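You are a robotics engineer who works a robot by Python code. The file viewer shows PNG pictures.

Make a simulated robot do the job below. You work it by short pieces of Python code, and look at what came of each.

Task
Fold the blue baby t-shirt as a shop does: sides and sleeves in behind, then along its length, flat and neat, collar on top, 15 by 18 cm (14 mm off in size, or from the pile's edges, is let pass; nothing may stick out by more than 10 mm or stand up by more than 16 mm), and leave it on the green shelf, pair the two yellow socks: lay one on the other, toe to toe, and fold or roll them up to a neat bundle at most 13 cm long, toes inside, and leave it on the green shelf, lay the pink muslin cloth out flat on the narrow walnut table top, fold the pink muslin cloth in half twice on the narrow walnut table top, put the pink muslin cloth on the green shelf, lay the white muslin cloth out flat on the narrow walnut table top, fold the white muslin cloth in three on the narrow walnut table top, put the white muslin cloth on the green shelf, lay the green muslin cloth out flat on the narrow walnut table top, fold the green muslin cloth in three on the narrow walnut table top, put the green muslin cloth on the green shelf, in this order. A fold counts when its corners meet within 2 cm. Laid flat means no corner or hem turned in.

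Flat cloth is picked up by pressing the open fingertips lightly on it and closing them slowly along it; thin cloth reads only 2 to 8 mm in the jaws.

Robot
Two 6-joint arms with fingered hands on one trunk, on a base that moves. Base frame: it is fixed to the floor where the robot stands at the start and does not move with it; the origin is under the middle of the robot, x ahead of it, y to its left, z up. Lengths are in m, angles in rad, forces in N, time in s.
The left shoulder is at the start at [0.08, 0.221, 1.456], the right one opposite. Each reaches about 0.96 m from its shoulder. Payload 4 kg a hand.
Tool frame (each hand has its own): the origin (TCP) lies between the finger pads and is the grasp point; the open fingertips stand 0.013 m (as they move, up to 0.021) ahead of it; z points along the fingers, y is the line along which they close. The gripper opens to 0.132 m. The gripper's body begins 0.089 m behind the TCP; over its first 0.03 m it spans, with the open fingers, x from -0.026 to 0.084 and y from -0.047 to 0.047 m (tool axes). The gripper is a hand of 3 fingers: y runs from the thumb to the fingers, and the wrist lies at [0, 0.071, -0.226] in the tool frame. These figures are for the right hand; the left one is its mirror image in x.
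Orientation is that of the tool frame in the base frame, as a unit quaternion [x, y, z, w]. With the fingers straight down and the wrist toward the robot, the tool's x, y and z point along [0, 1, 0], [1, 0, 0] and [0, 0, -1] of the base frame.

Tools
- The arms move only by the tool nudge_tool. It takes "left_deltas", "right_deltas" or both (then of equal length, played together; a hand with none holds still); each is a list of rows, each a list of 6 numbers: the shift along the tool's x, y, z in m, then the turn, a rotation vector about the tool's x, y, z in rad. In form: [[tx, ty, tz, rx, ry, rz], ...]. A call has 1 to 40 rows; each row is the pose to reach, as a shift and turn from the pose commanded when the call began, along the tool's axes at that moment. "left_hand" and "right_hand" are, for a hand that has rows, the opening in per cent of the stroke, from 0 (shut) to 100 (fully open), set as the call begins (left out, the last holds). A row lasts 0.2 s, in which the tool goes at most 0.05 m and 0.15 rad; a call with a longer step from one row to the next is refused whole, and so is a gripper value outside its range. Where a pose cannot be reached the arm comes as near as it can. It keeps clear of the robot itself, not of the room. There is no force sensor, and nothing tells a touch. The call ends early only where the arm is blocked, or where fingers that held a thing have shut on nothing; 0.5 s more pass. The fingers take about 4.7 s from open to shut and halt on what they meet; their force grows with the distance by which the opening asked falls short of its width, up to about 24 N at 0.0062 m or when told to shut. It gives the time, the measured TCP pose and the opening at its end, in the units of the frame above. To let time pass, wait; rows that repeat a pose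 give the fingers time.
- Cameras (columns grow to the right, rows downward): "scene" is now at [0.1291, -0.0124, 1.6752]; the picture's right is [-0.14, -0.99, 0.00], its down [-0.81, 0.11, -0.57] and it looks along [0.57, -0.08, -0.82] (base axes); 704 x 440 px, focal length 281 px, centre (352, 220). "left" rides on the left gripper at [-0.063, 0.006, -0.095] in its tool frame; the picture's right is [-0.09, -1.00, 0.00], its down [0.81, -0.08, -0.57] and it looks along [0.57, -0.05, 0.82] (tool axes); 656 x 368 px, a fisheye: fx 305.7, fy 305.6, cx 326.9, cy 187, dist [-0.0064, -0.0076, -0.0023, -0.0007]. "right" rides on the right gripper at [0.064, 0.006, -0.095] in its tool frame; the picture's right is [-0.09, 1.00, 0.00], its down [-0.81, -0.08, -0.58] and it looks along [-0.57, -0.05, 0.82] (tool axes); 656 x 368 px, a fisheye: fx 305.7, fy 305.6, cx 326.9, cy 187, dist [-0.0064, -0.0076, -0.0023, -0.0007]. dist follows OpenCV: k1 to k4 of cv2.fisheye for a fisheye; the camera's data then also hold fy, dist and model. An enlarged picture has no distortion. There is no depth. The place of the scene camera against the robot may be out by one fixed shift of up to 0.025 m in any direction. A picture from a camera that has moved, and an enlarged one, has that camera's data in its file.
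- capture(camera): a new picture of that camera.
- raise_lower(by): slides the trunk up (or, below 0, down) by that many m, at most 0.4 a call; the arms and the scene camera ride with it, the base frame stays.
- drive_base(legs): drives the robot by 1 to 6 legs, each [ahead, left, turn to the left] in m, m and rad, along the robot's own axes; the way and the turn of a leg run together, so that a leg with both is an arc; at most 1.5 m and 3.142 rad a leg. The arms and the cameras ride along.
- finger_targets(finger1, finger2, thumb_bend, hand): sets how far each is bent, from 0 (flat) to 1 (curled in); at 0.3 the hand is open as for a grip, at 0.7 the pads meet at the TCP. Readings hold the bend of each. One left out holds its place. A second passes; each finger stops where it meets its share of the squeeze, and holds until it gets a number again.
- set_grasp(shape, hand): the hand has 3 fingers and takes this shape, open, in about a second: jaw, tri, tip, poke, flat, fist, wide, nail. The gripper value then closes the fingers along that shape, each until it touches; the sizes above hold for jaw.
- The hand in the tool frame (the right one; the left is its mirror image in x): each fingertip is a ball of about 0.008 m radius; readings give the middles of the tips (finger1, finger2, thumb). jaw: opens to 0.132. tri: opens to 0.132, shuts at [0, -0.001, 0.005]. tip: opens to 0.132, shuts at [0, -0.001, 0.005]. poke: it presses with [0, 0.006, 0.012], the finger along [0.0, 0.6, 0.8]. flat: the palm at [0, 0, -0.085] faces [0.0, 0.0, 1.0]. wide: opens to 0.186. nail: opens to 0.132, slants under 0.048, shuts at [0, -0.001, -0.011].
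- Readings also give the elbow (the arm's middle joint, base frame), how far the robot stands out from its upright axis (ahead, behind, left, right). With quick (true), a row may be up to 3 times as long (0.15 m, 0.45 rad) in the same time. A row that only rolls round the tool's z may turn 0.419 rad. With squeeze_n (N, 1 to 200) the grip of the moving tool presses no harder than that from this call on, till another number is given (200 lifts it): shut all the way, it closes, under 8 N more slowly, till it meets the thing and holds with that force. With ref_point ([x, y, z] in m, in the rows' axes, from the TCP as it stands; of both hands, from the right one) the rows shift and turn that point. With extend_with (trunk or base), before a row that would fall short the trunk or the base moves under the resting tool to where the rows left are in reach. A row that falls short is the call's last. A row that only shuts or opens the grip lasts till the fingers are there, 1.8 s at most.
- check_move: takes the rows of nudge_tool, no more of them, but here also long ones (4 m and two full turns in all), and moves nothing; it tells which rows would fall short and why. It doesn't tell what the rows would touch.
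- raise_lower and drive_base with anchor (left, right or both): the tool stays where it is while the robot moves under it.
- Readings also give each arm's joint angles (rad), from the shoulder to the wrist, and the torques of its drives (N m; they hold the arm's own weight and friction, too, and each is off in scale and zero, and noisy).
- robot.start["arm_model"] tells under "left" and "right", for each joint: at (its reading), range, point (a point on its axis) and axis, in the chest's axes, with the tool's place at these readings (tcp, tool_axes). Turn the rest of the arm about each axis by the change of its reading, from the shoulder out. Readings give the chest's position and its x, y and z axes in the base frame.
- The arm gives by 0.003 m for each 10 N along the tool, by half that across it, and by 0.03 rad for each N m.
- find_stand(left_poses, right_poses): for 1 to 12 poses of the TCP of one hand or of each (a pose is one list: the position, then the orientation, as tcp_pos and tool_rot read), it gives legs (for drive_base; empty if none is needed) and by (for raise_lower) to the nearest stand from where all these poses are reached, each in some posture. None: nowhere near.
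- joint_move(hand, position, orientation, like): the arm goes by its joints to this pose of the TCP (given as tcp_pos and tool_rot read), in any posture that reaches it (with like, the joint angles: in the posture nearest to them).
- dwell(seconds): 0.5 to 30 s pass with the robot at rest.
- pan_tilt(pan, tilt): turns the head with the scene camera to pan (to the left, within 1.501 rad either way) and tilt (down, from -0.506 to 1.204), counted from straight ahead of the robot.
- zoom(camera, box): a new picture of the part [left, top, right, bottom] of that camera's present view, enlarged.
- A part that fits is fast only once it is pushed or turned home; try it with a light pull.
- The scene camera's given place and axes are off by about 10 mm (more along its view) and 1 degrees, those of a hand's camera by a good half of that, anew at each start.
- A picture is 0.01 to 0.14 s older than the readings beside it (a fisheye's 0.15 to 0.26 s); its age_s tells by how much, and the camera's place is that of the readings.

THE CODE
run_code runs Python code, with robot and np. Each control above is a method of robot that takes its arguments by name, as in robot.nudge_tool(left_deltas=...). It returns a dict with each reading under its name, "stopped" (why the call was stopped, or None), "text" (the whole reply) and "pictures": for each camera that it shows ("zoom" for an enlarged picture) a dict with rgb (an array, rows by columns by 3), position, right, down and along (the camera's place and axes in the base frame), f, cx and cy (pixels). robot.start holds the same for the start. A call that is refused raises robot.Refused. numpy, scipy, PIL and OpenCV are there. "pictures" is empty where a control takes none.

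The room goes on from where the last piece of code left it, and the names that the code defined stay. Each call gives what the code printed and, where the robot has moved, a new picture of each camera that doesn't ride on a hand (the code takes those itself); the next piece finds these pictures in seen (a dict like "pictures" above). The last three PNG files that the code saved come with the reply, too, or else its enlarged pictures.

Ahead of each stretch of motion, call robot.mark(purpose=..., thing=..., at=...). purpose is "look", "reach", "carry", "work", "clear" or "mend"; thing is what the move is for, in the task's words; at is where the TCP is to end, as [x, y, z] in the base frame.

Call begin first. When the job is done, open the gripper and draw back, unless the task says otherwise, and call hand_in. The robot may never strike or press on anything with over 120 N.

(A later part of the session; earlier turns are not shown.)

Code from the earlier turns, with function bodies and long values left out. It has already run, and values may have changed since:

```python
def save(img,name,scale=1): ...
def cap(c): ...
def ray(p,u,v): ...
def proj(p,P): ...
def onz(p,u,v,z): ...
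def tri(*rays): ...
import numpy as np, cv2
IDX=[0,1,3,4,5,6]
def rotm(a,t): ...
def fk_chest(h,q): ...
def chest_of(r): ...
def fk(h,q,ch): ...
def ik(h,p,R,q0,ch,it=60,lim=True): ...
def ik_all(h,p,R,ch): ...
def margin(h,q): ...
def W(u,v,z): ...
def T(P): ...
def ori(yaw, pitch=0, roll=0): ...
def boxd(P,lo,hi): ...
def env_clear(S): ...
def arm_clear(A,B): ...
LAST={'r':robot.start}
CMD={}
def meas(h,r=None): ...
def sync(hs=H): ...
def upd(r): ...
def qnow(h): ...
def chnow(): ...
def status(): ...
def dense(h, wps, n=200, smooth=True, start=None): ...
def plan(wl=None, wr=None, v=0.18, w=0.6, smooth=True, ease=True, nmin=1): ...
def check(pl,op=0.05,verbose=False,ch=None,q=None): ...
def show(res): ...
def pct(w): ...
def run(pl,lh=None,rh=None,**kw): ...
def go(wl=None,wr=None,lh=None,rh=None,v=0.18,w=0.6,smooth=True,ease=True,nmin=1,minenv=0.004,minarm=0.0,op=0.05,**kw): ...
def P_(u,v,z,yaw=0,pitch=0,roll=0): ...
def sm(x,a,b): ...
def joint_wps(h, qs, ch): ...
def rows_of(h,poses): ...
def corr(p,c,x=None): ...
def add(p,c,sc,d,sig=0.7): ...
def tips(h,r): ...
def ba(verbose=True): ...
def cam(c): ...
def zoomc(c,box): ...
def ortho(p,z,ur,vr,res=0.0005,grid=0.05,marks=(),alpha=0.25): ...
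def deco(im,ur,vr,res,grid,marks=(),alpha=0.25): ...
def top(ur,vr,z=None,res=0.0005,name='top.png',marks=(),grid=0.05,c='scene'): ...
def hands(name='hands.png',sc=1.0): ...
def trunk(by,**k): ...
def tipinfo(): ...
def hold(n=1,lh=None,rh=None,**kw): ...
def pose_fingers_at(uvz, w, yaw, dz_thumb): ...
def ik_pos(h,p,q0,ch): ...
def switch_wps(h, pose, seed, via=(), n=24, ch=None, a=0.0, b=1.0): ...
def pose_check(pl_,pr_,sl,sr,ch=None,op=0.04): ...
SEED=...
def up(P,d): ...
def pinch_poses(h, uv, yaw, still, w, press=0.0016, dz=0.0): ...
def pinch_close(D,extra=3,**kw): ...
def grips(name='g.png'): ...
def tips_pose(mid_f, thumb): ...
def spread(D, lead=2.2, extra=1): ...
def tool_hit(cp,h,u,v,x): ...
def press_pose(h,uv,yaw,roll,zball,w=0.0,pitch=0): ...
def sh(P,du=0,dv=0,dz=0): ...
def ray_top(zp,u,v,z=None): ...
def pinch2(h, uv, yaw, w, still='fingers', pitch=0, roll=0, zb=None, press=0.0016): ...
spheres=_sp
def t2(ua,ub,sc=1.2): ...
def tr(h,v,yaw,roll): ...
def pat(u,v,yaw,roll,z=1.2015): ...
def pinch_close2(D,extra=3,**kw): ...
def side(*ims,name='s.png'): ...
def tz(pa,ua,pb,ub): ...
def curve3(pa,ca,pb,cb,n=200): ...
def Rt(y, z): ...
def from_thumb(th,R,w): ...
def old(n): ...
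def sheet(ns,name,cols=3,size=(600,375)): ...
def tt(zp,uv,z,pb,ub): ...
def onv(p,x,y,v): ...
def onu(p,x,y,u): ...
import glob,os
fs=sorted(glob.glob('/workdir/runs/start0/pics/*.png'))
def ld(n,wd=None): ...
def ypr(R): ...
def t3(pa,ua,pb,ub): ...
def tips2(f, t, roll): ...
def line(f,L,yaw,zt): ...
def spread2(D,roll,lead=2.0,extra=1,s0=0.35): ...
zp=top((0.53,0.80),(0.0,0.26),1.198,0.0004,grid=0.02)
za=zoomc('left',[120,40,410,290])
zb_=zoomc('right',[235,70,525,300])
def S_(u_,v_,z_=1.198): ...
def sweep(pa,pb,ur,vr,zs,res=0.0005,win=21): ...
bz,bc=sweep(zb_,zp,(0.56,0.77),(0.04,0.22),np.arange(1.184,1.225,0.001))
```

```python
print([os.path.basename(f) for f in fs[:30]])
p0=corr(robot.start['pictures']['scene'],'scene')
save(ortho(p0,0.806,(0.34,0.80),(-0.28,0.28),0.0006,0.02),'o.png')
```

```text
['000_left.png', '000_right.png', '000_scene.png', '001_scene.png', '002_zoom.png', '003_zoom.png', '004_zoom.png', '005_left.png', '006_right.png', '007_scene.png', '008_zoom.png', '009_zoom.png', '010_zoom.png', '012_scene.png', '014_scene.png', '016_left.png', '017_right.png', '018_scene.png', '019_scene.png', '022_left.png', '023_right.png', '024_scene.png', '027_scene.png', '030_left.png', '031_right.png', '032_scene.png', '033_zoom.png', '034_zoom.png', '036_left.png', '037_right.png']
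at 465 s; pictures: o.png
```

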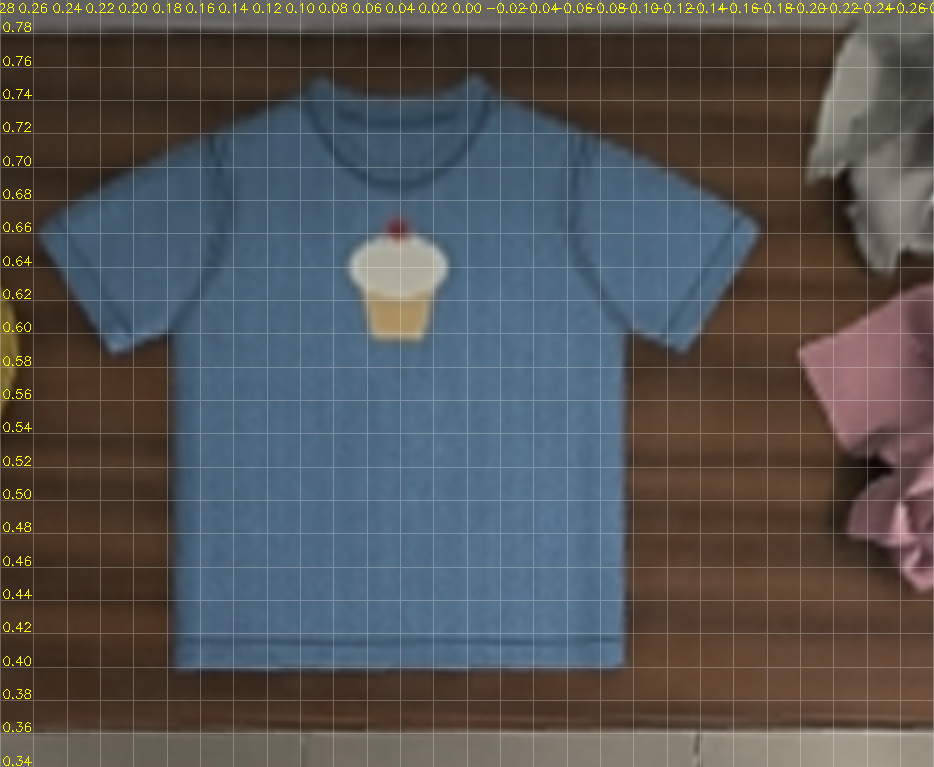

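```python
print([os.path.basename(f) for f in fs if 335<=int(os.path.basename(f)[:3])<=366])
def rs(im,h_=368): return cv2.resize(im,(int(im.shape[1]*h_/im.shape[0]),h_))
save(np.vstack([np.hstack([ld(335),ld(336)]),np.hstack([ld(350),ld(351)]),np.hstack([ld(358),ld(359)])]),'cs.png')
```

```text
['335_left.png', '336_right.png', '337_scene.png', '338_zoom.png', '339_scene.png', '340_zoom.png', '341_zoom.png', '342_zoom.png', '344_left.png', '345_right.png', '346_scene.png', '350_left.png', '351_right.png', '352_scene.png', '353_zoom.png', '354_scene.png', '358_left.png', '359_right.png', '360_scene.png', '361_zoom.png', '362_scene.png', '364_zoom.png', '365_zoom.png', '366_scene.png']
at 465 s; pictures: cs.png
```

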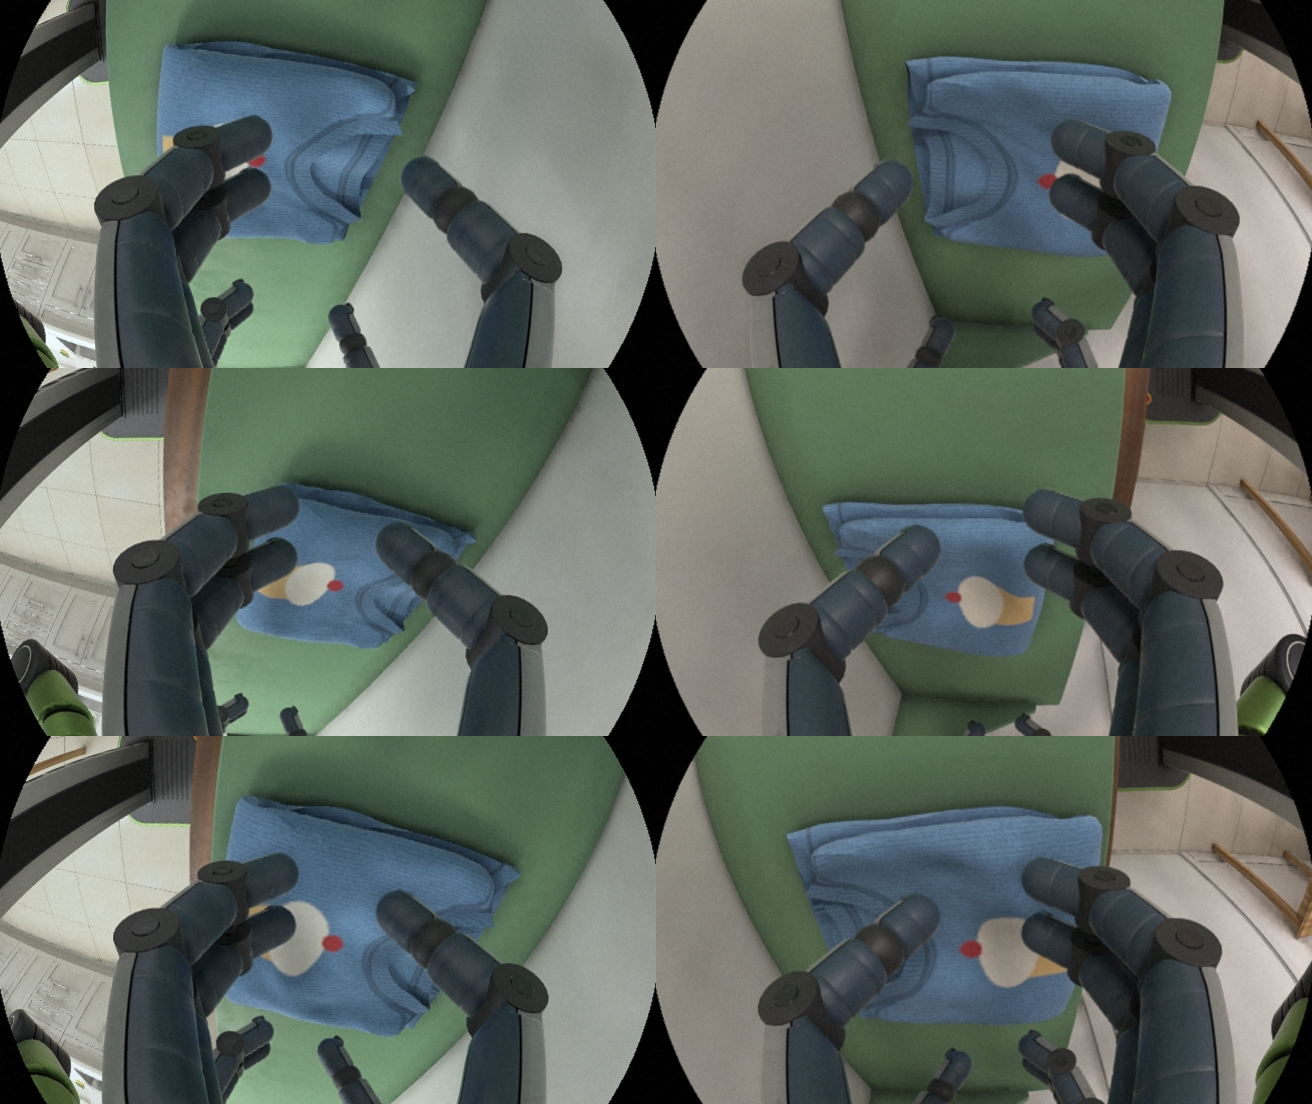

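```python
robot.mark(purpose='work',thing='fold edge of the blue baby t-shirt',at=W(0.625,0.13,1.2).tolist())
fL=(0.585,0.170,1.1955);tL=line(fL,0.078,9,1.199);fR=(0.594,0.090,1.1955);tR=line(fR,0.075,3,1.199)
PL,wl_=tips2(fL,tL,-4.5);PR,wr_=tips2(fR,tR,4.5);print(wl_,wr_)
show(check(plan([up(PL,0.035),PL],[up(PR,0.035),PR],v=0.09),0.06))
go([up(PL,0.035),PL],[up(PR,0.035),PR],v=0.09,op=0.06);status();tipinfo()
a,b=hands(sc=1.2)
zp=top((0.53,0.80),(0.0,0.26),1.198,0.0004,grid=0.02)
```

```text
0.06107848615335726 0.058081622252053225
{'ik': 0, 'mar': (0.1, 'left', 5, [-0.21, 0.47, 1.81, -0.11, -1.55, -2.9]), 'env': (0.017, 'fing', 'shelf', 'left', 8), 'arm': (0.005, 'wrist', 'wrist', 5), 'jump': 0.07, 'N': 9} {'left': [-0.21, 0.42, 1.77, -0.11, -1.47, -2.89], 'right': [-0.45, 0.52, 1.61, -0.28, -1.44, -2.67]}
left uvz [0.6212 0.1759 1.2035] err mm [-1.6 -0.5  1.8] rot err 0.006 w 0.0616 q [-0.21  0.42  1.78 -0.12 -1.48 -2.89]
right uvz [0.6287 0.0916 1.2046] err mm [-2.1 -0.   2.9] rot err 0.001 w 0.0584 q [-0.45  0.52  1.63 -0.28 -1.46 -2.67]
clock 467.3 chest z 1.5822 stopped None
left tips uvz [[0.5807, 0.1808, 1.1969], [0.5856, 0.1571, 1.1972], [0.6612, 0.182, 1.2004]] bend [0.51, 0.51, 0.51] tq [1.23, 15.13, -0.45, 7.04, -0.04, 0.49, -0.12]
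right tips uvz [[0.5931, 0.0777, 1.1973], [0.5911, 0.1023, 1.1993], [0.6665, 0.0941, 1.2024]] bend [0.52, 0.52, 0.52] tq [-0.7, 18.71, -0.36, 6.49, -0.21, 0.22, -0.23]
at 468 s; pictures: scene, hands.png, top.png
```

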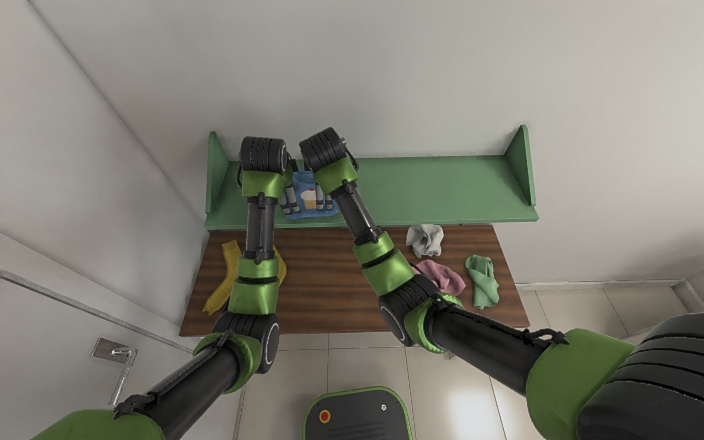

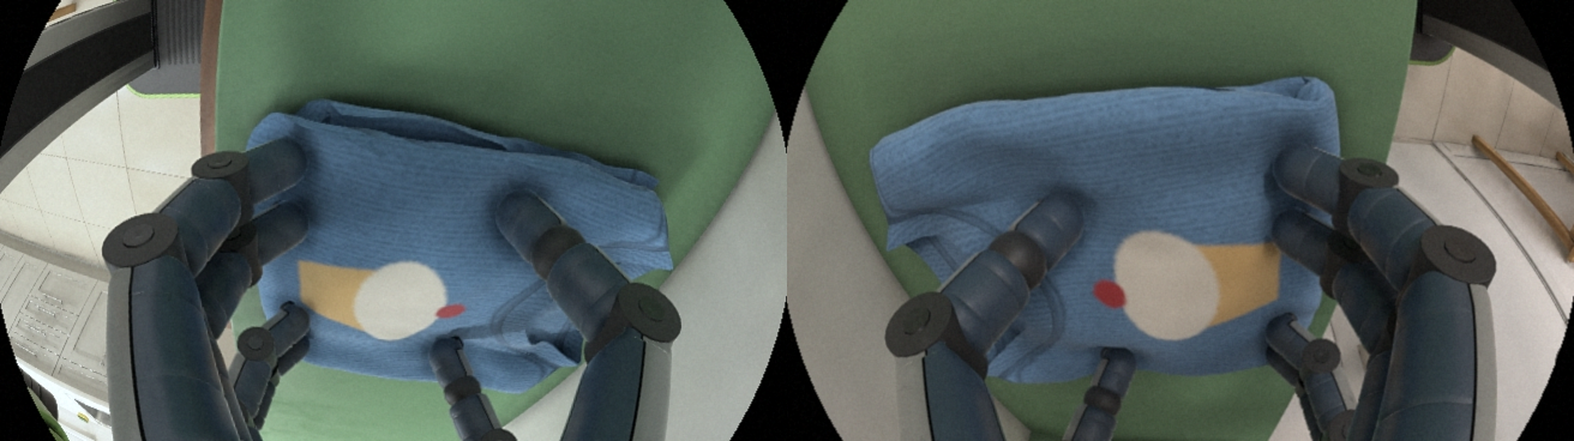

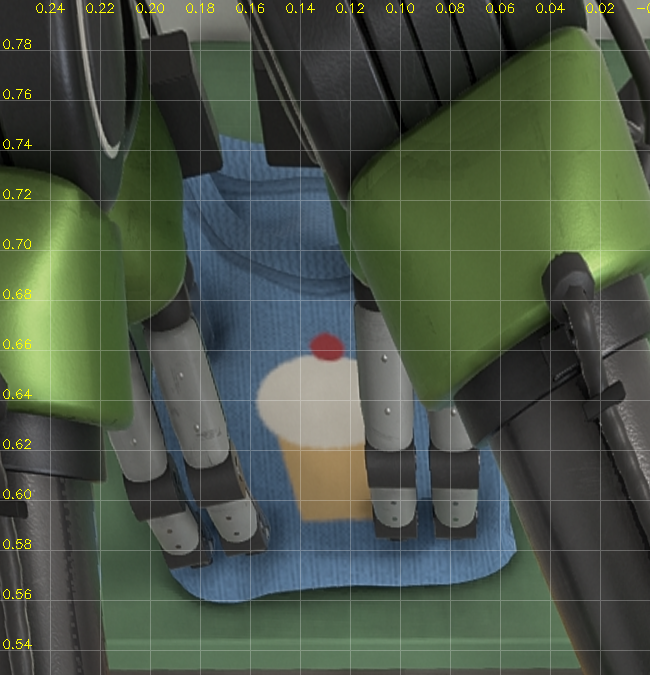

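```python
robot.mark(purpose='clear',thing='blue baby t-shirt',at=W(0.60,0.13,1.27).tolist())
go([up(CMD['left'],0.03),P_(0.61,0.235,1.275,17,6,-6)],[up(CMD['right'],0.03),P_(0.61,0.02,1.275,0,6,6)],v=0.09,op=0.06);status()
a,b=hands(sc=1.2)
zp=top((0.53,0.80),(0.0,0.26),1.198,0.0004,grid=0.02)
```

```text
left uvz [0.6092 0.2353 1.2761] err mm [-0.8  0.3  1.1] rot err 0.002 w 0.0618 q [-0.09  0.47  1.95 -0.09 -1.64 -2.87]
right uvz [0.6091 0.0199 1.2754] err mm [-0.9 -0.1  0.4] rot err 0.006 w 0.0594 q [-0.36  0.46  1.95 -0.26 -1.64 -2.76]
clock 470.1 chest z 1.582 stopped None
at 470 s; pictures: scene, hands.png, top.png
```

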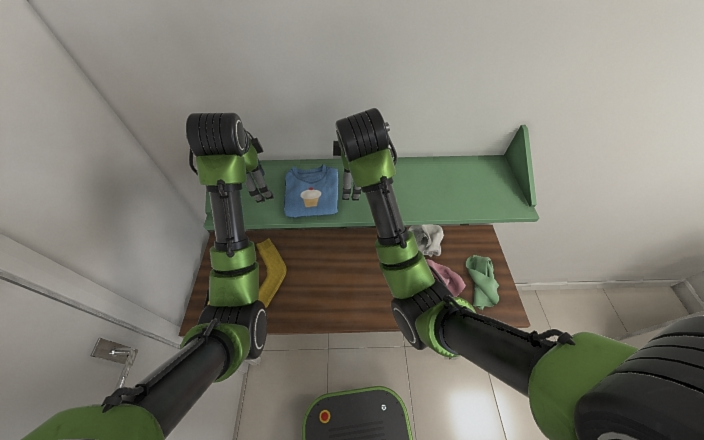

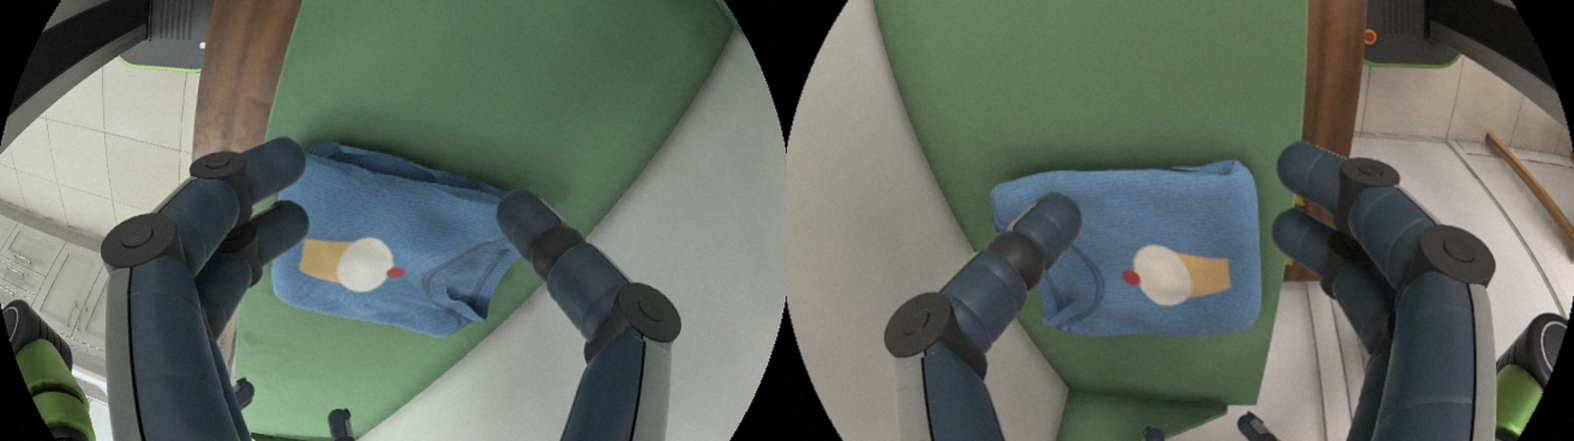

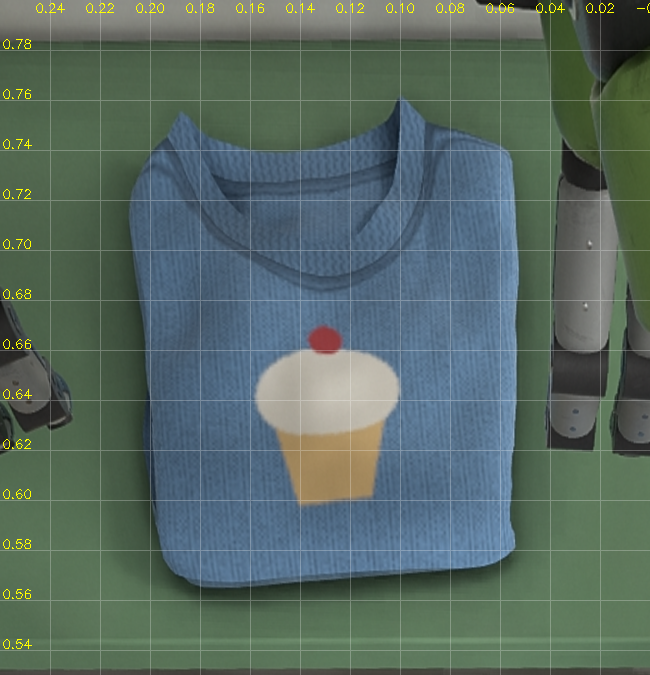

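```python
za=zoomc('left',[210,100,450,300]);zb_=zoomc('right',[160,110,410,300])
print(T(za['position']),T(zb_['position']))
A=ortho(za,1.193,(0.54,0.78),(0.03,0.23),0.0004,0.02);B=ortho(zb_,1.193,(0.54,0.78),(0.03,0.23),0.0004,0.02)
save(np.hstack([A,B]),'o.png')
print('cup L',t3(zp,S_(0.598,0.140),b,((1231-787)/1.2,287/1.2)),'cup R',t3(zp,S_(0.6015,0.111),b,((1227-787)/1.2,258/1.2)),'cherry',t3(zp,S_(0.664,0.130),b,((1131-787)/1.2,277/1.2)))
```

```text
[0.5735 0.3007 1.3624] [ 0.5948 -0.0481  1.3572]
cup L (array([0.5921, 0.1382, 1.2044]), 0.9) cup R (array([0.5947, 0.1094, 1.2057]), 0.7) cherry (array([0.6569, 0.1284, 1.205 ]), 0.7)
at 470 s; pictures: o.png
```

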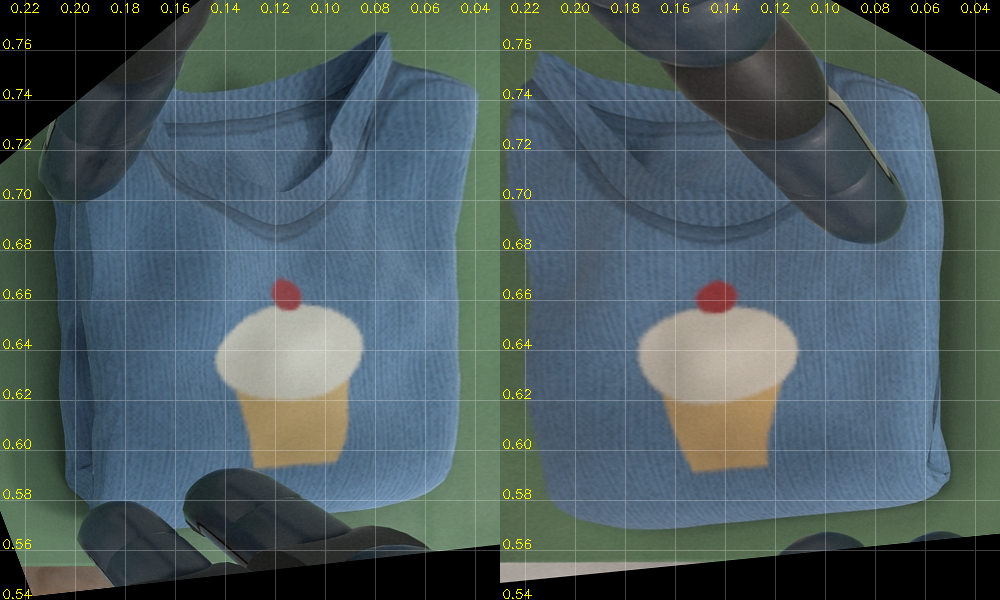

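```python
save(ortho(p0,0.806,(0.34,0.80),(0.18,0.64),0.0006,0.02),'o.png')
save(np.hstack([rs(ld(n),440) for n in (2,3,4)]),'cs.png')
r=LAST['r'];print([k for k in r.keys()]);print({k:r[k] for k in r if 'stands' in k or 'elbow' in k or 'out' in k})
```

```text
['stopped', 'text', 'clock', 'left_tcp_pos', 'left_tool_rot', 'left_grip_width', 'left_shape', 'left_bend', 'left_fingertips', 'left_joint angles', 'left_joint torques', 'left_elbow', 'right_tcp_pos', 'right_tool_rot', 'right_grip_width', 'right_shape', 'right_bend', 'right_fingertips', 'right_joint angles', 'right_joint torques', 'right_elbow', "left joints allow a turn about the tool's z of", "right joints allow a turn about the tool's z of", 'trunk travel left (down, up)', 'robot x, y, heading', 'stands out', 'chest position', 'chest axes', 'head pan, tilt', 'pictures']
{'left_elbow': [0.283, 0.202, 1.265], 'right_elbow': [0.268, -0.15, 1.263], "left joints allow a turn about the tool's z of": [0.175, -1.047], "right joints allow a turn about the tool's z of": [0.873, -0.175], 'stands out': [0.7, 0.29, 0.3, 0.31]}
at 470 s; pictures: o.png
```

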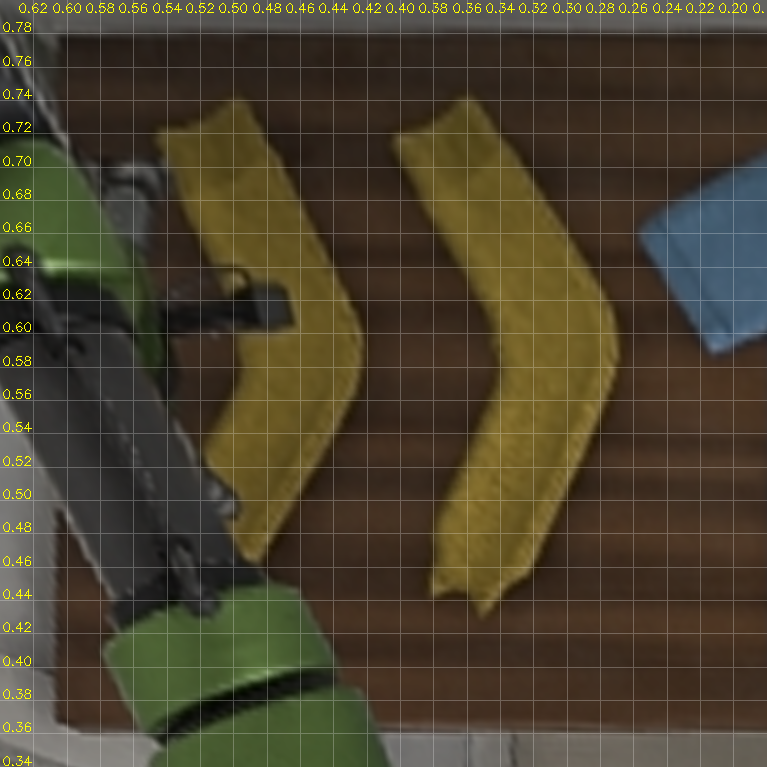

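```python
print(LAST['r']['trunk travel left (down, up)'])
c_,C_=chnow();chL=(c_+np.array([0,0,-0.225]),C_)
def scan(h,pos,yaws,pitch=0,roll=0,ch=None,op=0.03,seeds=('outU',)):
    ch=ch or chL;out=[]
    for y in yaws:
        for sd in seeds:
            q,e=ik(h,*P_(*pos,y,pitch,roll),SEED[sd],ch)
            if e<1e-3:print(' ',h,pos,'yaw',y,'p',pitch,'r',roll,sd,np.round(q[IDX],2),'mar',round(margin(h,q),2),env_clear(spheres(h,q,ch,op)))
            else:print(' ',h,pos,'yaw',y,'p',pitch,'r',roll,sd,'no',round(e,3))
scan('left',(0.715,0.51,0.815),(20,30,40));scan('left',(0.715,0.51,0.815),(30,40),10,5)
scan('left',(0.45,0.29,1.09),(10,20,30));scan('left',(0.45,0.29,1.09),(10,20,30),30,10)
scan('left',(0.715,0.373,0.82),(15,25,35))
scan('left',(0.46,0.35,0.815),(0,10,20,30));scan('left',(0.46,0.35,0.815),(-18,),seeds=('inU','outF','inF'))
scan('left',(0.46,0.35,0.815),(-18,-8,0),0,-10);scan('left',(0.46,0.35,0.815),(-18,-8,0),0,10)
scan('right',(0.46,0.35,0.815),(-18,0));scan('right',(0.46,0.35,0.815),(-18,0),0,10)
scan('right',(0.63,0.33,0.83),(0,),15,15);scan('right',(0.63,0.33,0.83),(0,),25,25);scan('right',(0.63,0.33,0.83),(0,),40,20)
```

```text
[-0.835, 0.005]
  left (0.715, 0.51, 0.815) yaw 20 p 0 r 0 outU no 0.078
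  left (0.715, 0.51, 0.815) yaw 30 p 0 r 0 outU [ 0.28  0.96  0.32 -0.15 -0.59 -2.91] mar 0.09 (0.017, 'fing', 'table')
  left (0.715, 0.51, 0.815) yaw 40 p 0 r 0 outU no 0.003
  left (0.715, 0.51, 0.815) yaw 30 p 10 r 5 outU [ 0.27  0.69  0.79 -0.19 -0.6  -2.89] mar 0.12 (0.009, 'fing', 'table')
  left (0.715, 0.51, 0.815) yaw 40 p 10 r 5 outU [ 0.25  0.7   0.77 -0.39 -0.64 -2.57] mar 0.43 (0.009, 'fing', 'table')
  left (0.45, 0.29, 1.09) yaw 10 p 0 r 0 outU no 0.043
  left (0.45, 0.29, 1.09) yaw 20 p 0 r 0 outU no 0.02
  left (0.45, 0.29, 1.09) yaw 30 p 0 r 0 outU no 0.021
  left (0.45, 0.29, 1.09) yaw 10 p 30 r 10 outU no 0.049
  left (0.45, 0.29, 1.09) yaw 20 p 30 r 10 outU no 0.039
  left (0.45, 0.29, 1.09) yaw 30 p 30 r 10 outU no 0.031
  left (0.715, 0.373, 0.82) yaw 15 p 0 r 0 outU no 0.023
  left (0.715, 0.373, 0.82) yaw 25 p 0 r 0 outU [ 0.08  0.68  0.88 -0.2  -0.88 -2.82] mar 0.18 (0.022, 'fing', 'table')
  left (0.715, 0.373, 0.82) yaw 35 p 0 r 0 outU [ 0.06  0.7   0.85 -0.35 -0.92 -2.58] mar 0.42 (0.022, 'fing', 'table')
  left (0.46, 0.35, 0.815) yaw 0 p 0 r 0 outU no 0.156
  left (0.46, 0.35, 0.815) yaw 10 p 0 r 0 outU no 0.09
  left (0.46, 0.35, 0.815) yaw 20 p 0 r 0 outU no 0.022
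  left (0.46, 0.35, 0.815) yaw 30 p 0 r 0 outU [ 0.14 -0.06  1.92 -0.19 -1.18 -2.85] mar 0.15 (0.017, 'fing', 'table')
  left (0.46, 0.35, 0.815) yaw -18 p 0 r 0 inU [ 0.29 -0.03  1.88  0.45 -1.32  2.43] mar 0.57 (0.017, 'fing', 'table')
  left (0.46, 0.35, 0.815) yaw -18 p 0 r 0 outF no 0.264
  left (0.46, 0.35, 0.815) yaw -18 p 0 r 0 inF [ 0.29 -0.03  1.88 -2.69  1.32 -0.71] mar 0.17 (0.017, 'fing', 'table')
  left (0.46, 0.35, 0.815) yaw -18 p 0 r -10 outU no 0.265
  left (0.46, 0.35, 0.815) yaw -8 p 0 r -10 outU no 0.212
  left (0.46, 0.35, 0.815) yaw 0 p 0 r -10 outU no 0.165
  left (0.46, 0.35, 0.815) yaw -18 p 0 r 10 outU no 0.251
  left (0.46, 0.35, 0.815) yaw -8 p 0 r 10 outU no 0.193
  left (0.46, 0.35, 0.815) yaw 0 p 0 r 10 outU no 0.14
  right (0.46, 0.35, 0.815) yaw -18 p 0 r 0 outU no 0.004
  right (0.46, 0.35, 0.815) yaw 0 p 0 r 0 outU [-0.99  0.8   0.65 -0.67 -1.18 -1.86] mar 0.61 (0.017, 'fing', 'table')
  right (0.46, 0.35, 0.815) yaw -18 p 0 r 10 outU [-0.97  0.72  0.79 -0.64 -1.29 -1.57] mar 0.72 (0.017, 'fing', 'table')
  right (0.46, 0.35, 0.815) yaw 0 p 0 r 10 outU [-0.96  0.63  0.93 -0.59 -1.13 -1.87] mar 0.88 (0.015, 'fing', 'table')
  right (0.63, 0.33, 0.83) yaw 0 p 15 r 15 outU [-0.77  0.82  0.55 -0.89 -0.69 -1.69] mar 0.51 (0.018, 'fing', 'table')
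  right (0.63, 0.33, 0.83) yaw 0 p 25 r 25 outU [-0.76  0.62  0.8  -1.11 -0.54 -1.48] mar 0.76 (0.009, 'fing', 'table')
  right (0.63, 0.33, 0.83) yaw 0 p 40 r 20 outU [-0.83  0.64  0.65 -1.7  -0.68 -1.03] mar 0.62 (0.0, 'fing', 'table')
at 470 s; pictures: none, as the robot has not moved
```

```python
print('shoulder',T(fk('left',qnow('left'),chL)[2][1]),T(fk('right',qnow('right'),chL)[2][1]))
for dz in (0,0.03,0.06,0.1):
    ch=(chL[0]+np.array([0,0,dz]),chL[1]);best=[]
    for y in (20,30,40):
        for pt in (0,10,20,30,45):
            for ro in (-30,-20,-10,0):
                q,e=ik('left',*P_(0.44,0.29,1.085,y,pt,ro),SEED['outU'],ch)
                if e<1e-3:best.append((round(margin('left',q),2),y,pt,ro,np.round(q[IDX],2).tolist()))
    best.sort(reverse=True);print(dz,len(best),best[:4])
    for pt in (0,4,8,12,16):
        q,e=ik('left',*P_(0.705,0.505,0.815,33,pt*0.87,pt*0.5),SEED['outU'],ch)
        if e<1e-3:print('   cuff1 lean',pt,np.round(q[IDX],2));break
```

```text
shoulder [0.056  0.2283 1.3571] [ 0.1046 -0.2107  1.3571]
0 22 [(np.float64(0.13), 20, 10, -30, [0.39, 0.22, 2.4, 0.57, -1.87, -2.74]), (np.float64(0.1), 20, 20, -30, [0.44, 0.11, 2.47, 0.65, -1.68, -2.82]), (np.float64(0.1), 20, 10, -20, [0.28, 0.22, 2.47, 0.36, -1.9, -2.82]), (np.float64(0.08), 40, 20, -30, [0.37, 0.14, 2.49, 0.4, -1.82, -2.53])]
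   cuff1 lean 0 [ 0.27  0.84  0.55 -0.19 -0.72 -2.85]
0.03 35 [(np.float64(0.19), 20, 10, -30, [0.39, 0.15, 2.38, 0.56, -1.79, -2.8]), (np.float64(0.16), 30, 10, -30, [0.35, 0.16, 2.38, 0.43, -1.84, -2.66]), (np.float64(0.12), 30, 20, -30, [0.41, 0.05, 2.45, 0.51, -1.65, -2.72]), (np.float64(0.12), 30, 10, -20, [0.24, 0.15, 2.45, 0.21, -1.85, -2.72])]
   cuff1 lean 4 [ 0.27  0.82  0.5  -0.25 -0.57 -2.79]
0.06 51 [(np.float64(0.21), 30, 10, -30, [0.35, 0.09, 2.35, 0.42, -1.75, -2.7]), (np.float64(0.19), 40, 10, -30, [0.32, 0.11, 2.35, 0.3, -1.82, -2.57]), (np.float64(0.16), 30, 20, -30, [0.41, -0.02, 2.41, 0.51, -1.55, -2.77]), (np.float64(0.15), 40, 20, -30, [0.37, -0.01, 2.42, 0.38, -1.61, -2.61])]
   cuff1 lean 8 [ 0.27  0.84  0.34 -0.4  -0.38 -2.62]
0.1 49 [(np.float64(0.26), 40, 10, -30, [0.32, 0.03, 2.3, 0.3, -1.69, -2.61]), (np.float64(0.24), 30, 10, -30, [0.35, 0.01, 2.3, 0.42, -1.63, -2.76]), (np.float64(0.22), 40, 0, 0, [-0.06, 0.08, 2.31, -0.41, -1.78, -2.71]), (np.float64(0.21), 40, 20, -30, [0.37, -0.09, 2.36, 0.39, -1.48, -2.66])]
at 470 s; pictures: none, as the robot has not moved
```

```python
robot.mark(purpose='reach',thing='cuff of the left yellow sock',at=W(0.705,0.505,0.815).tolist())
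WL=[P_(0.50,0.31,1.27,30,8,-8),P_(0.46,0.48,1.17,42,12,-3)];WR=[P_(0.50,0.02,1.26,0,8,6),P_(0.44,0.07,1.15,-4,12,10)]
show(check(plan(WL,WR),0.04))
go(WL,WR,0.03,0.03,op=0.04)
trunk(-0.225);status()
zp=top((0.36,0.79),(0.22,0.60),0.806,0.0005,grid=0.02)
a,b=hands(sc=1.2)
```

```text
{'ik': 0, 'mar': (0.05, 'left', 11, [0.51, 0.1, 2.1, 0.05, -1.36, -2.95]), 'env': (0.058, 'thumb', 'brL', 'left', 5), 'arm': (0.138, 'wrist', 'wrist', 0), 'jump': 0.11, 'N': 12} {'left': [0.51, 0.1, 2.1, 0.05, -1.36, -2.95], 'right': [-0.73, -0.05, 2.17, -0.57, -1.39, -2.29]}
left uvz [0.4577 0.4798 0.9467] err mm [0. 0. 0.] rot err 0.0 w 0.0302 q [ 0.51  0.09  2.11  0.05 -1.37 -2.95]
right uvz [0.438  0.0696 0.9273] err mm [0. 0. 0.] rot err 0.0 w 0.0302 q [-0.73 -0.05  2.19 -0.56 -1.4  -2.3 ]
clock 476.9 chest z 1.3574 stopped None
at 477 s; pictures: scene, top.png, hands.png
```

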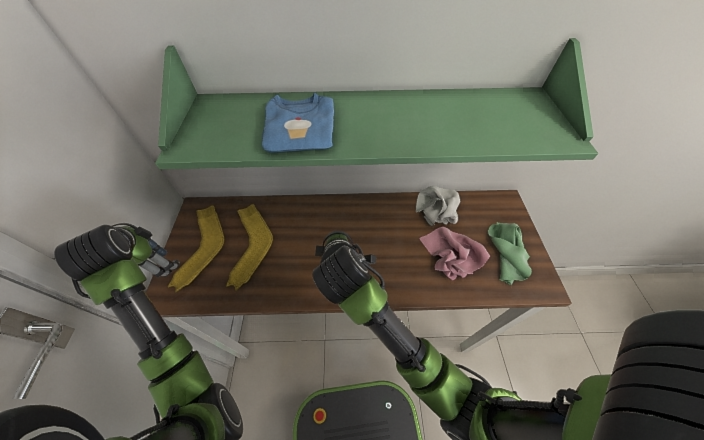

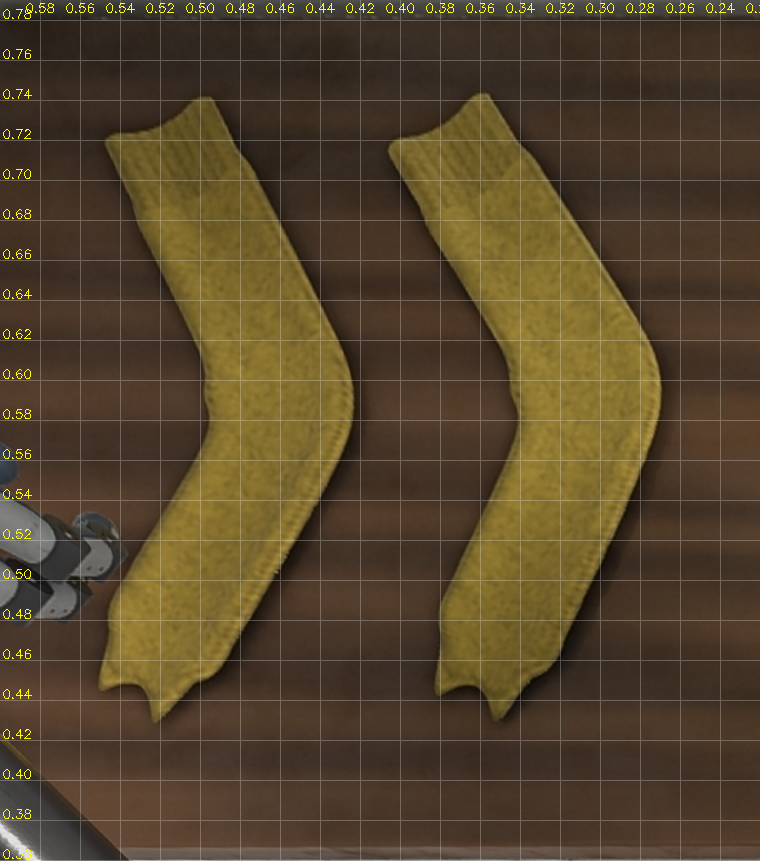

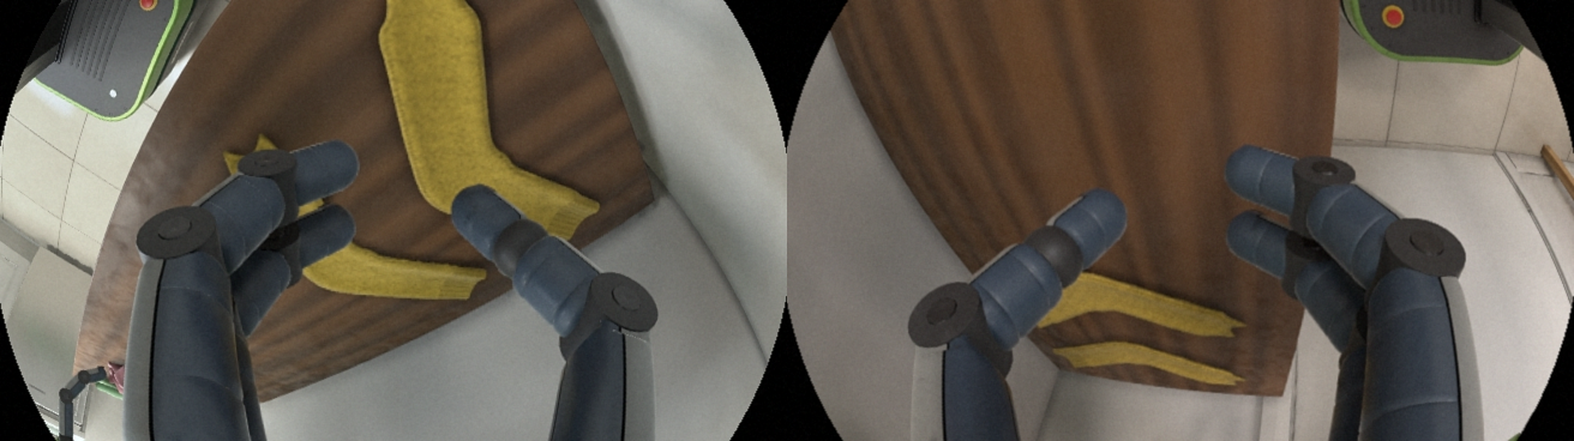

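```python
A,B=pinch2('left',(0.6916,0.504),31,0.03,'fingers',pitch=-1.5,roll=-1.0,zb=0.8100)
print(T(A[0]),T(B[0]))
WL=[P_(0.62,0.505,0.875,34,6,0),up(A,0.022),A]
show(check(plan(WL,None,v=0.16),0.03))
show(check({'left':[A,B]},0.03))
```

```text
[0.7119 0.5162 0.8143] [0.6969 0.5072 0.8148]
{'ik': 0.0077, 'mar': (0.0, 'left', 10, [0.29, 1.12, 0.03, -0.18, -0.49, -2.87]), 'env': (0.017, 'cam', 'lwall', 'left', 9), 'arm': (0.176, 'upper', 'wrist', 7), 'jump': 0.47, 'N': 12} {'left': [0.29, 1.11, 0.03, -0.18, -0.47, -2.88], 'right': [-0.73, -0.05, 2.19, -0.56, -1.4, -2.3]}
{'ik': 0.0128, 'mar': (0.07, 'left', 1, [0.29, 0.86, 0.54, -0.13, -0.74, -2.93]), 'env': (0.018, 'fing', 'table', 'left', 1), 'arm': (0.183, 'upper', 'wrist', 1), 'jump': 1.8, 'N': 2} {'left': [0.29, 0.86, 0.54, -0.13, -0.74, -2.93], 'right': [-0.73, -0.05, 2.19, -0.56, -1.4, -2.3]}
at 477 s; pictures: none, as the robot has not moved
```

```python
trunk(-0.05)
WL=[P_(0.62,0.50,0.865,35,6,0),up(A,0.022),A]
pl=plan(WL,None,v=0.16);show(check(pl,0.03))
go(WL[:2],None,v=0.18,op=0.03);
a=cam('left');save(a['rgb'],'a.png',1.5)
save(ortho(a,0.805,(0.64,0.78),(0.45,0.59),0.0003,0.02),'o.png');status()
```

```text
{'ik': 0, 'mar': (0.04, 'left', 8, [0.29, 0.85, 0.76, -0.11, -0.95, -2.96]), 'env': (0.017, 'cam', 'lwall', 'left', 8), 'arm': (0.175, 'upper', 'wrist', 6), 'jump': 0.28, 'N': 11} {'left': [0.29, 0.9, 0.6, -0.12, -0.84, -2.95], 'right': [-0.73, -0.05, 2.18, -0.56, -1.4, -2.3]}
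left uvz [0.712  0.5176 0.8358] err mm [ 0.2  1.4 -0.5] rot err 0.002 w 0.0302 q [ 0.29  0.86  0.75 -0.11 -0.95 -2.97]
right uvz [0.4378 0.0698 0.8762] err mm [-0.5  0.  -0.8] rot err 0.0 w 0.0302 q [-0.74 -0.05  2.18 -0.56 -1.4  -2.3 ]
clock 480.6 chest z 1.3077 stopped None
at 481 s; pictures: scene, a.png, o.png
```

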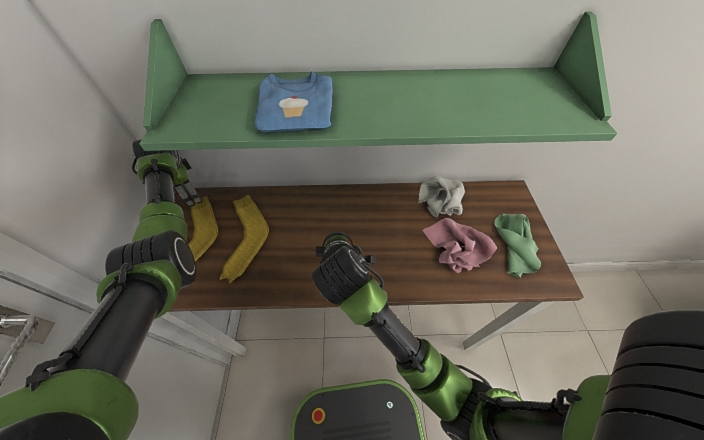

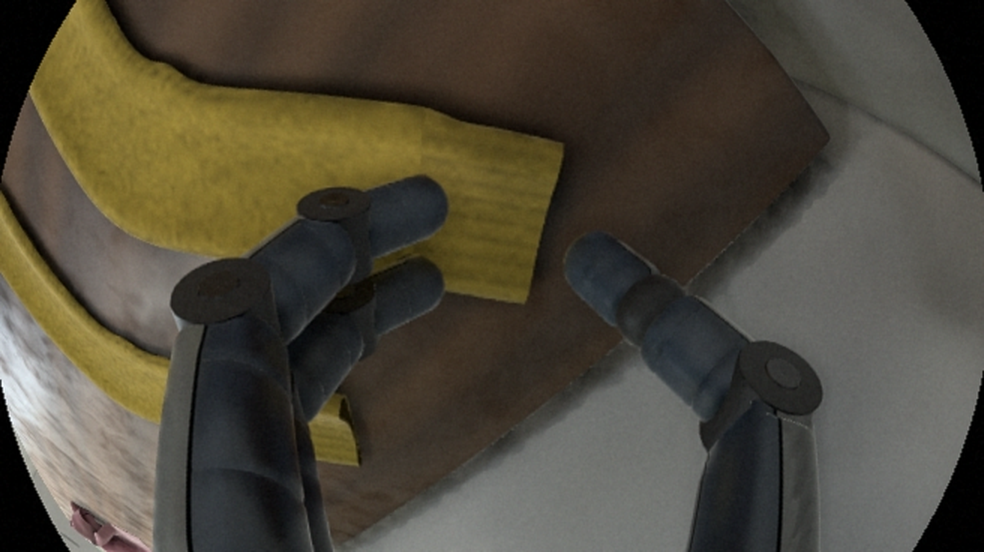

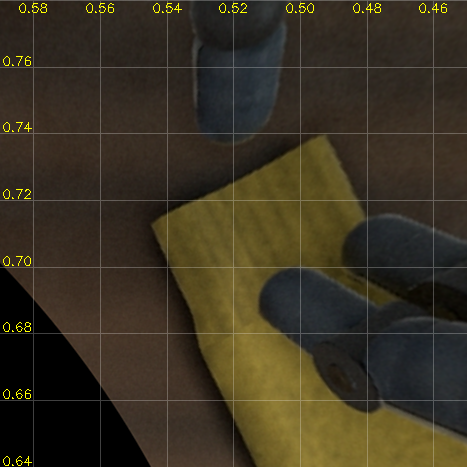

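```python
A,B=pinch2('left',(0.6925,0.5015),33,0.03,'fingers',pitch=-1.5,roll=-1.0,zb=0.8100)
go([A],None,v=0.06,op=0.03);status()
pinch_close({'left':(A,B)});status();tipinfo()
za=zoomc('left',[200,40,460,240]);save(za['rgb'],'a.png')
```

```text
left uvz [0.7126 0.516  0.8153] err mm [0.3 1.6 1. ] rot err 0.008 w 0.0304 q [ 0.28  0.87  0.66 -0.15 -0.87 -2.9 ]
right uvz [0.4377 0.0697 0.8763] err mm [-0.6 -0.1 -0.7] rot err 0.0 w 0.0302 q [-0.74 -0.05  2.18 -0.56 -1.4  -2.3 ]
clock 481.8 chest z 1.3078 stopped None
left uvz [0.6984 0.5058 0.8161] err mm [0.7 0.9 1.3] rot err 0.008 w 0.0 q [ 0.28  0.78  0.83 -0.15 -0.96 -2.91]
right uvz [0.4378 0.0695 0.8762] err mm [-0.5 -0.3 -0.8] rot err 0.0 w 0.0302 q [-0.74 -0.05  2.18 -0.56 -1.4  -2.3 ]
clock 484.2 chest z 1.3077 stopped None
left tips uvz [[0.6879, 0.5133, 0.8102], [0.7016, 0.4931, 0.8118], [0.7029, 0.509, 0.811]] bend [0.71, 0.71, 0.7] tq [0.6, 19.33, -0.23, 7.28, -0.05, 0.37, -0.05]
right tips uvz [[0.4167, 0.0599, 0.8644], [0.4168, 0.0834, 0.8698], [0.4621, 0.0688, 0.8773]] bend [0.61, 0.61, 0.61] tq [-1.25, 9.12, -0.3, 8.21, -0.47, 0.52, 0.0]
at 484 s; pictures: scene, a.png
```

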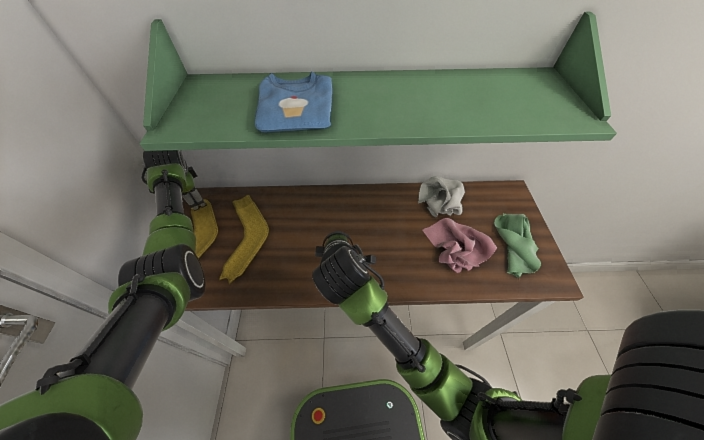

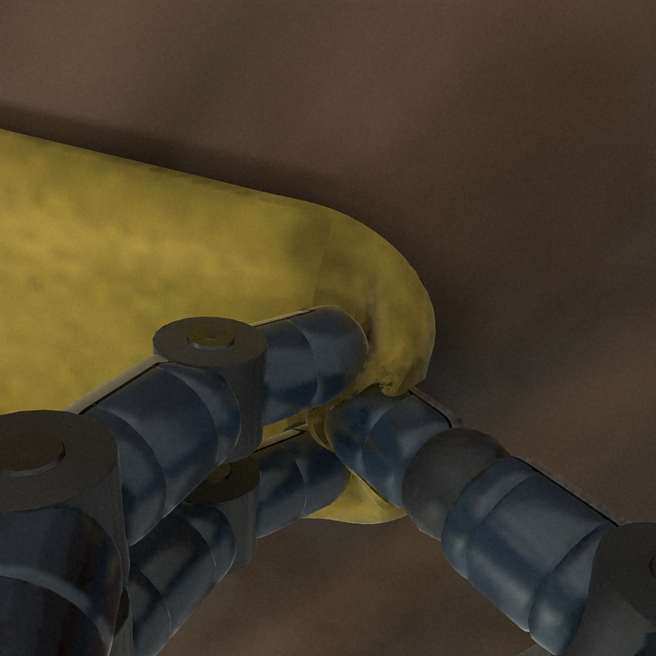

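```python
robot.mark(purpose='carry',thing='left yellow sock onto the other',at=W(0.70,0.365,0.82).tolist())
trunk(0.05);status()
za=zoomc('left',[150,0,510,300]);save(za['rgb'],'a.png')
zp=top((0.36,0.79),(0.22,0.60),0.806,0.0006,grid=0.02)
```

```text
left uvz [0.6976 0.5064 0.8633] err mm [0. 0. 0.] rot err 0.0 w 0.0 q [ 0.28  0.78  0.83 -0.15 -0.95 -2.91]
right uvz [0.4383 0.0701 0.9253] err mm [0. 0. 0.] rot err 0.0 w 0.0302 q [-0.74 -0.05  2.18 -0.56 -1.4  -2.3 ]
clock 485.5 chest z 1.3572 stopped None
at 486 s; pictures: scene, a.png, top.png
```

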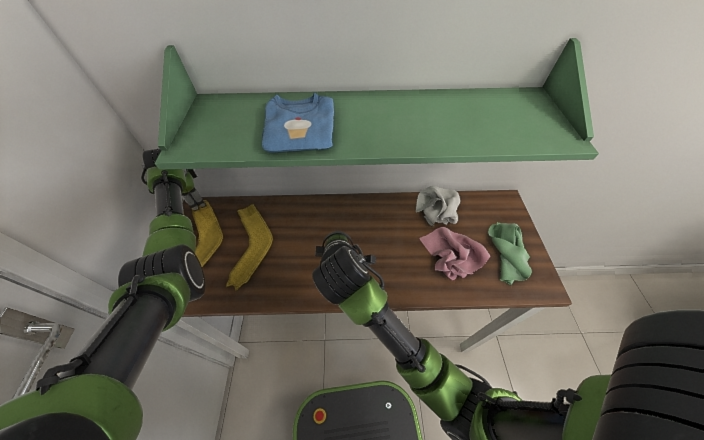

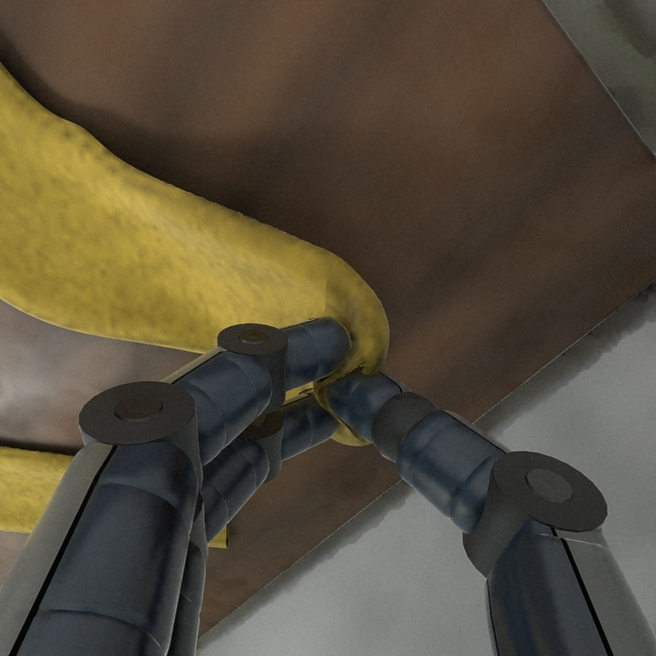

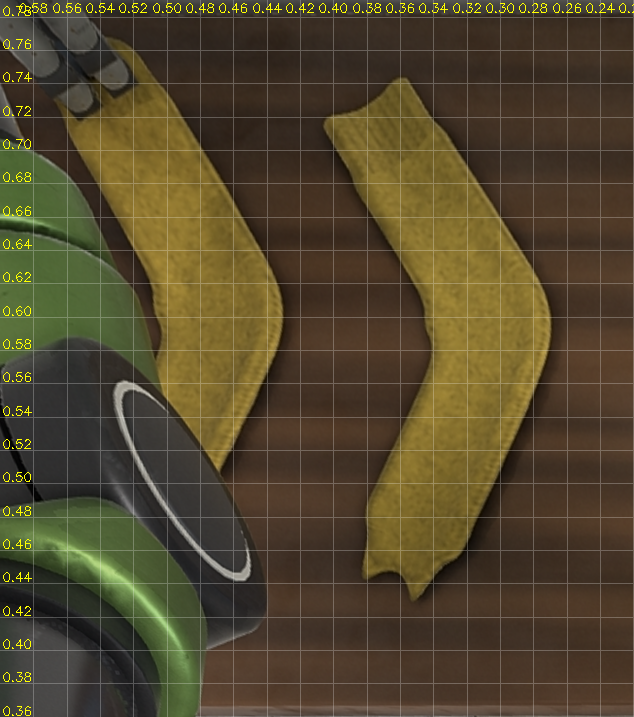

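```python
WL=[P_(0.63,0.50,0.95,37,10,0),P_(0.54,0.47,1.04,40,14,-8),P_(0.47,0.40,1.105,34,12,-18),P_(0.435,0.305,1.11,26,10,-25)]
pl=plan(WL,None,v=0.12);show(check(pl,0.0))
```

```text
{'ik': 0, 'mar': (0.0, 'left', 20, [0.37, 0.31, 2.44, 0.43, -2.0, -2.69]), 'env': (-0.002, 'wrist', 'shelf', 'left', 4), 'arm': (0.173, 'upper', 'wrist', 1), 'jump': 0.17, 'N': 22} {'left': [0.36, 0.31, 2.44, 0.44, -2.0, -2.69], 'right': [-0.74, -0.05, 2.18, -0.56, -1.4, -2.3]}
at 486 s; pictures: none, as the robot has not moved
```

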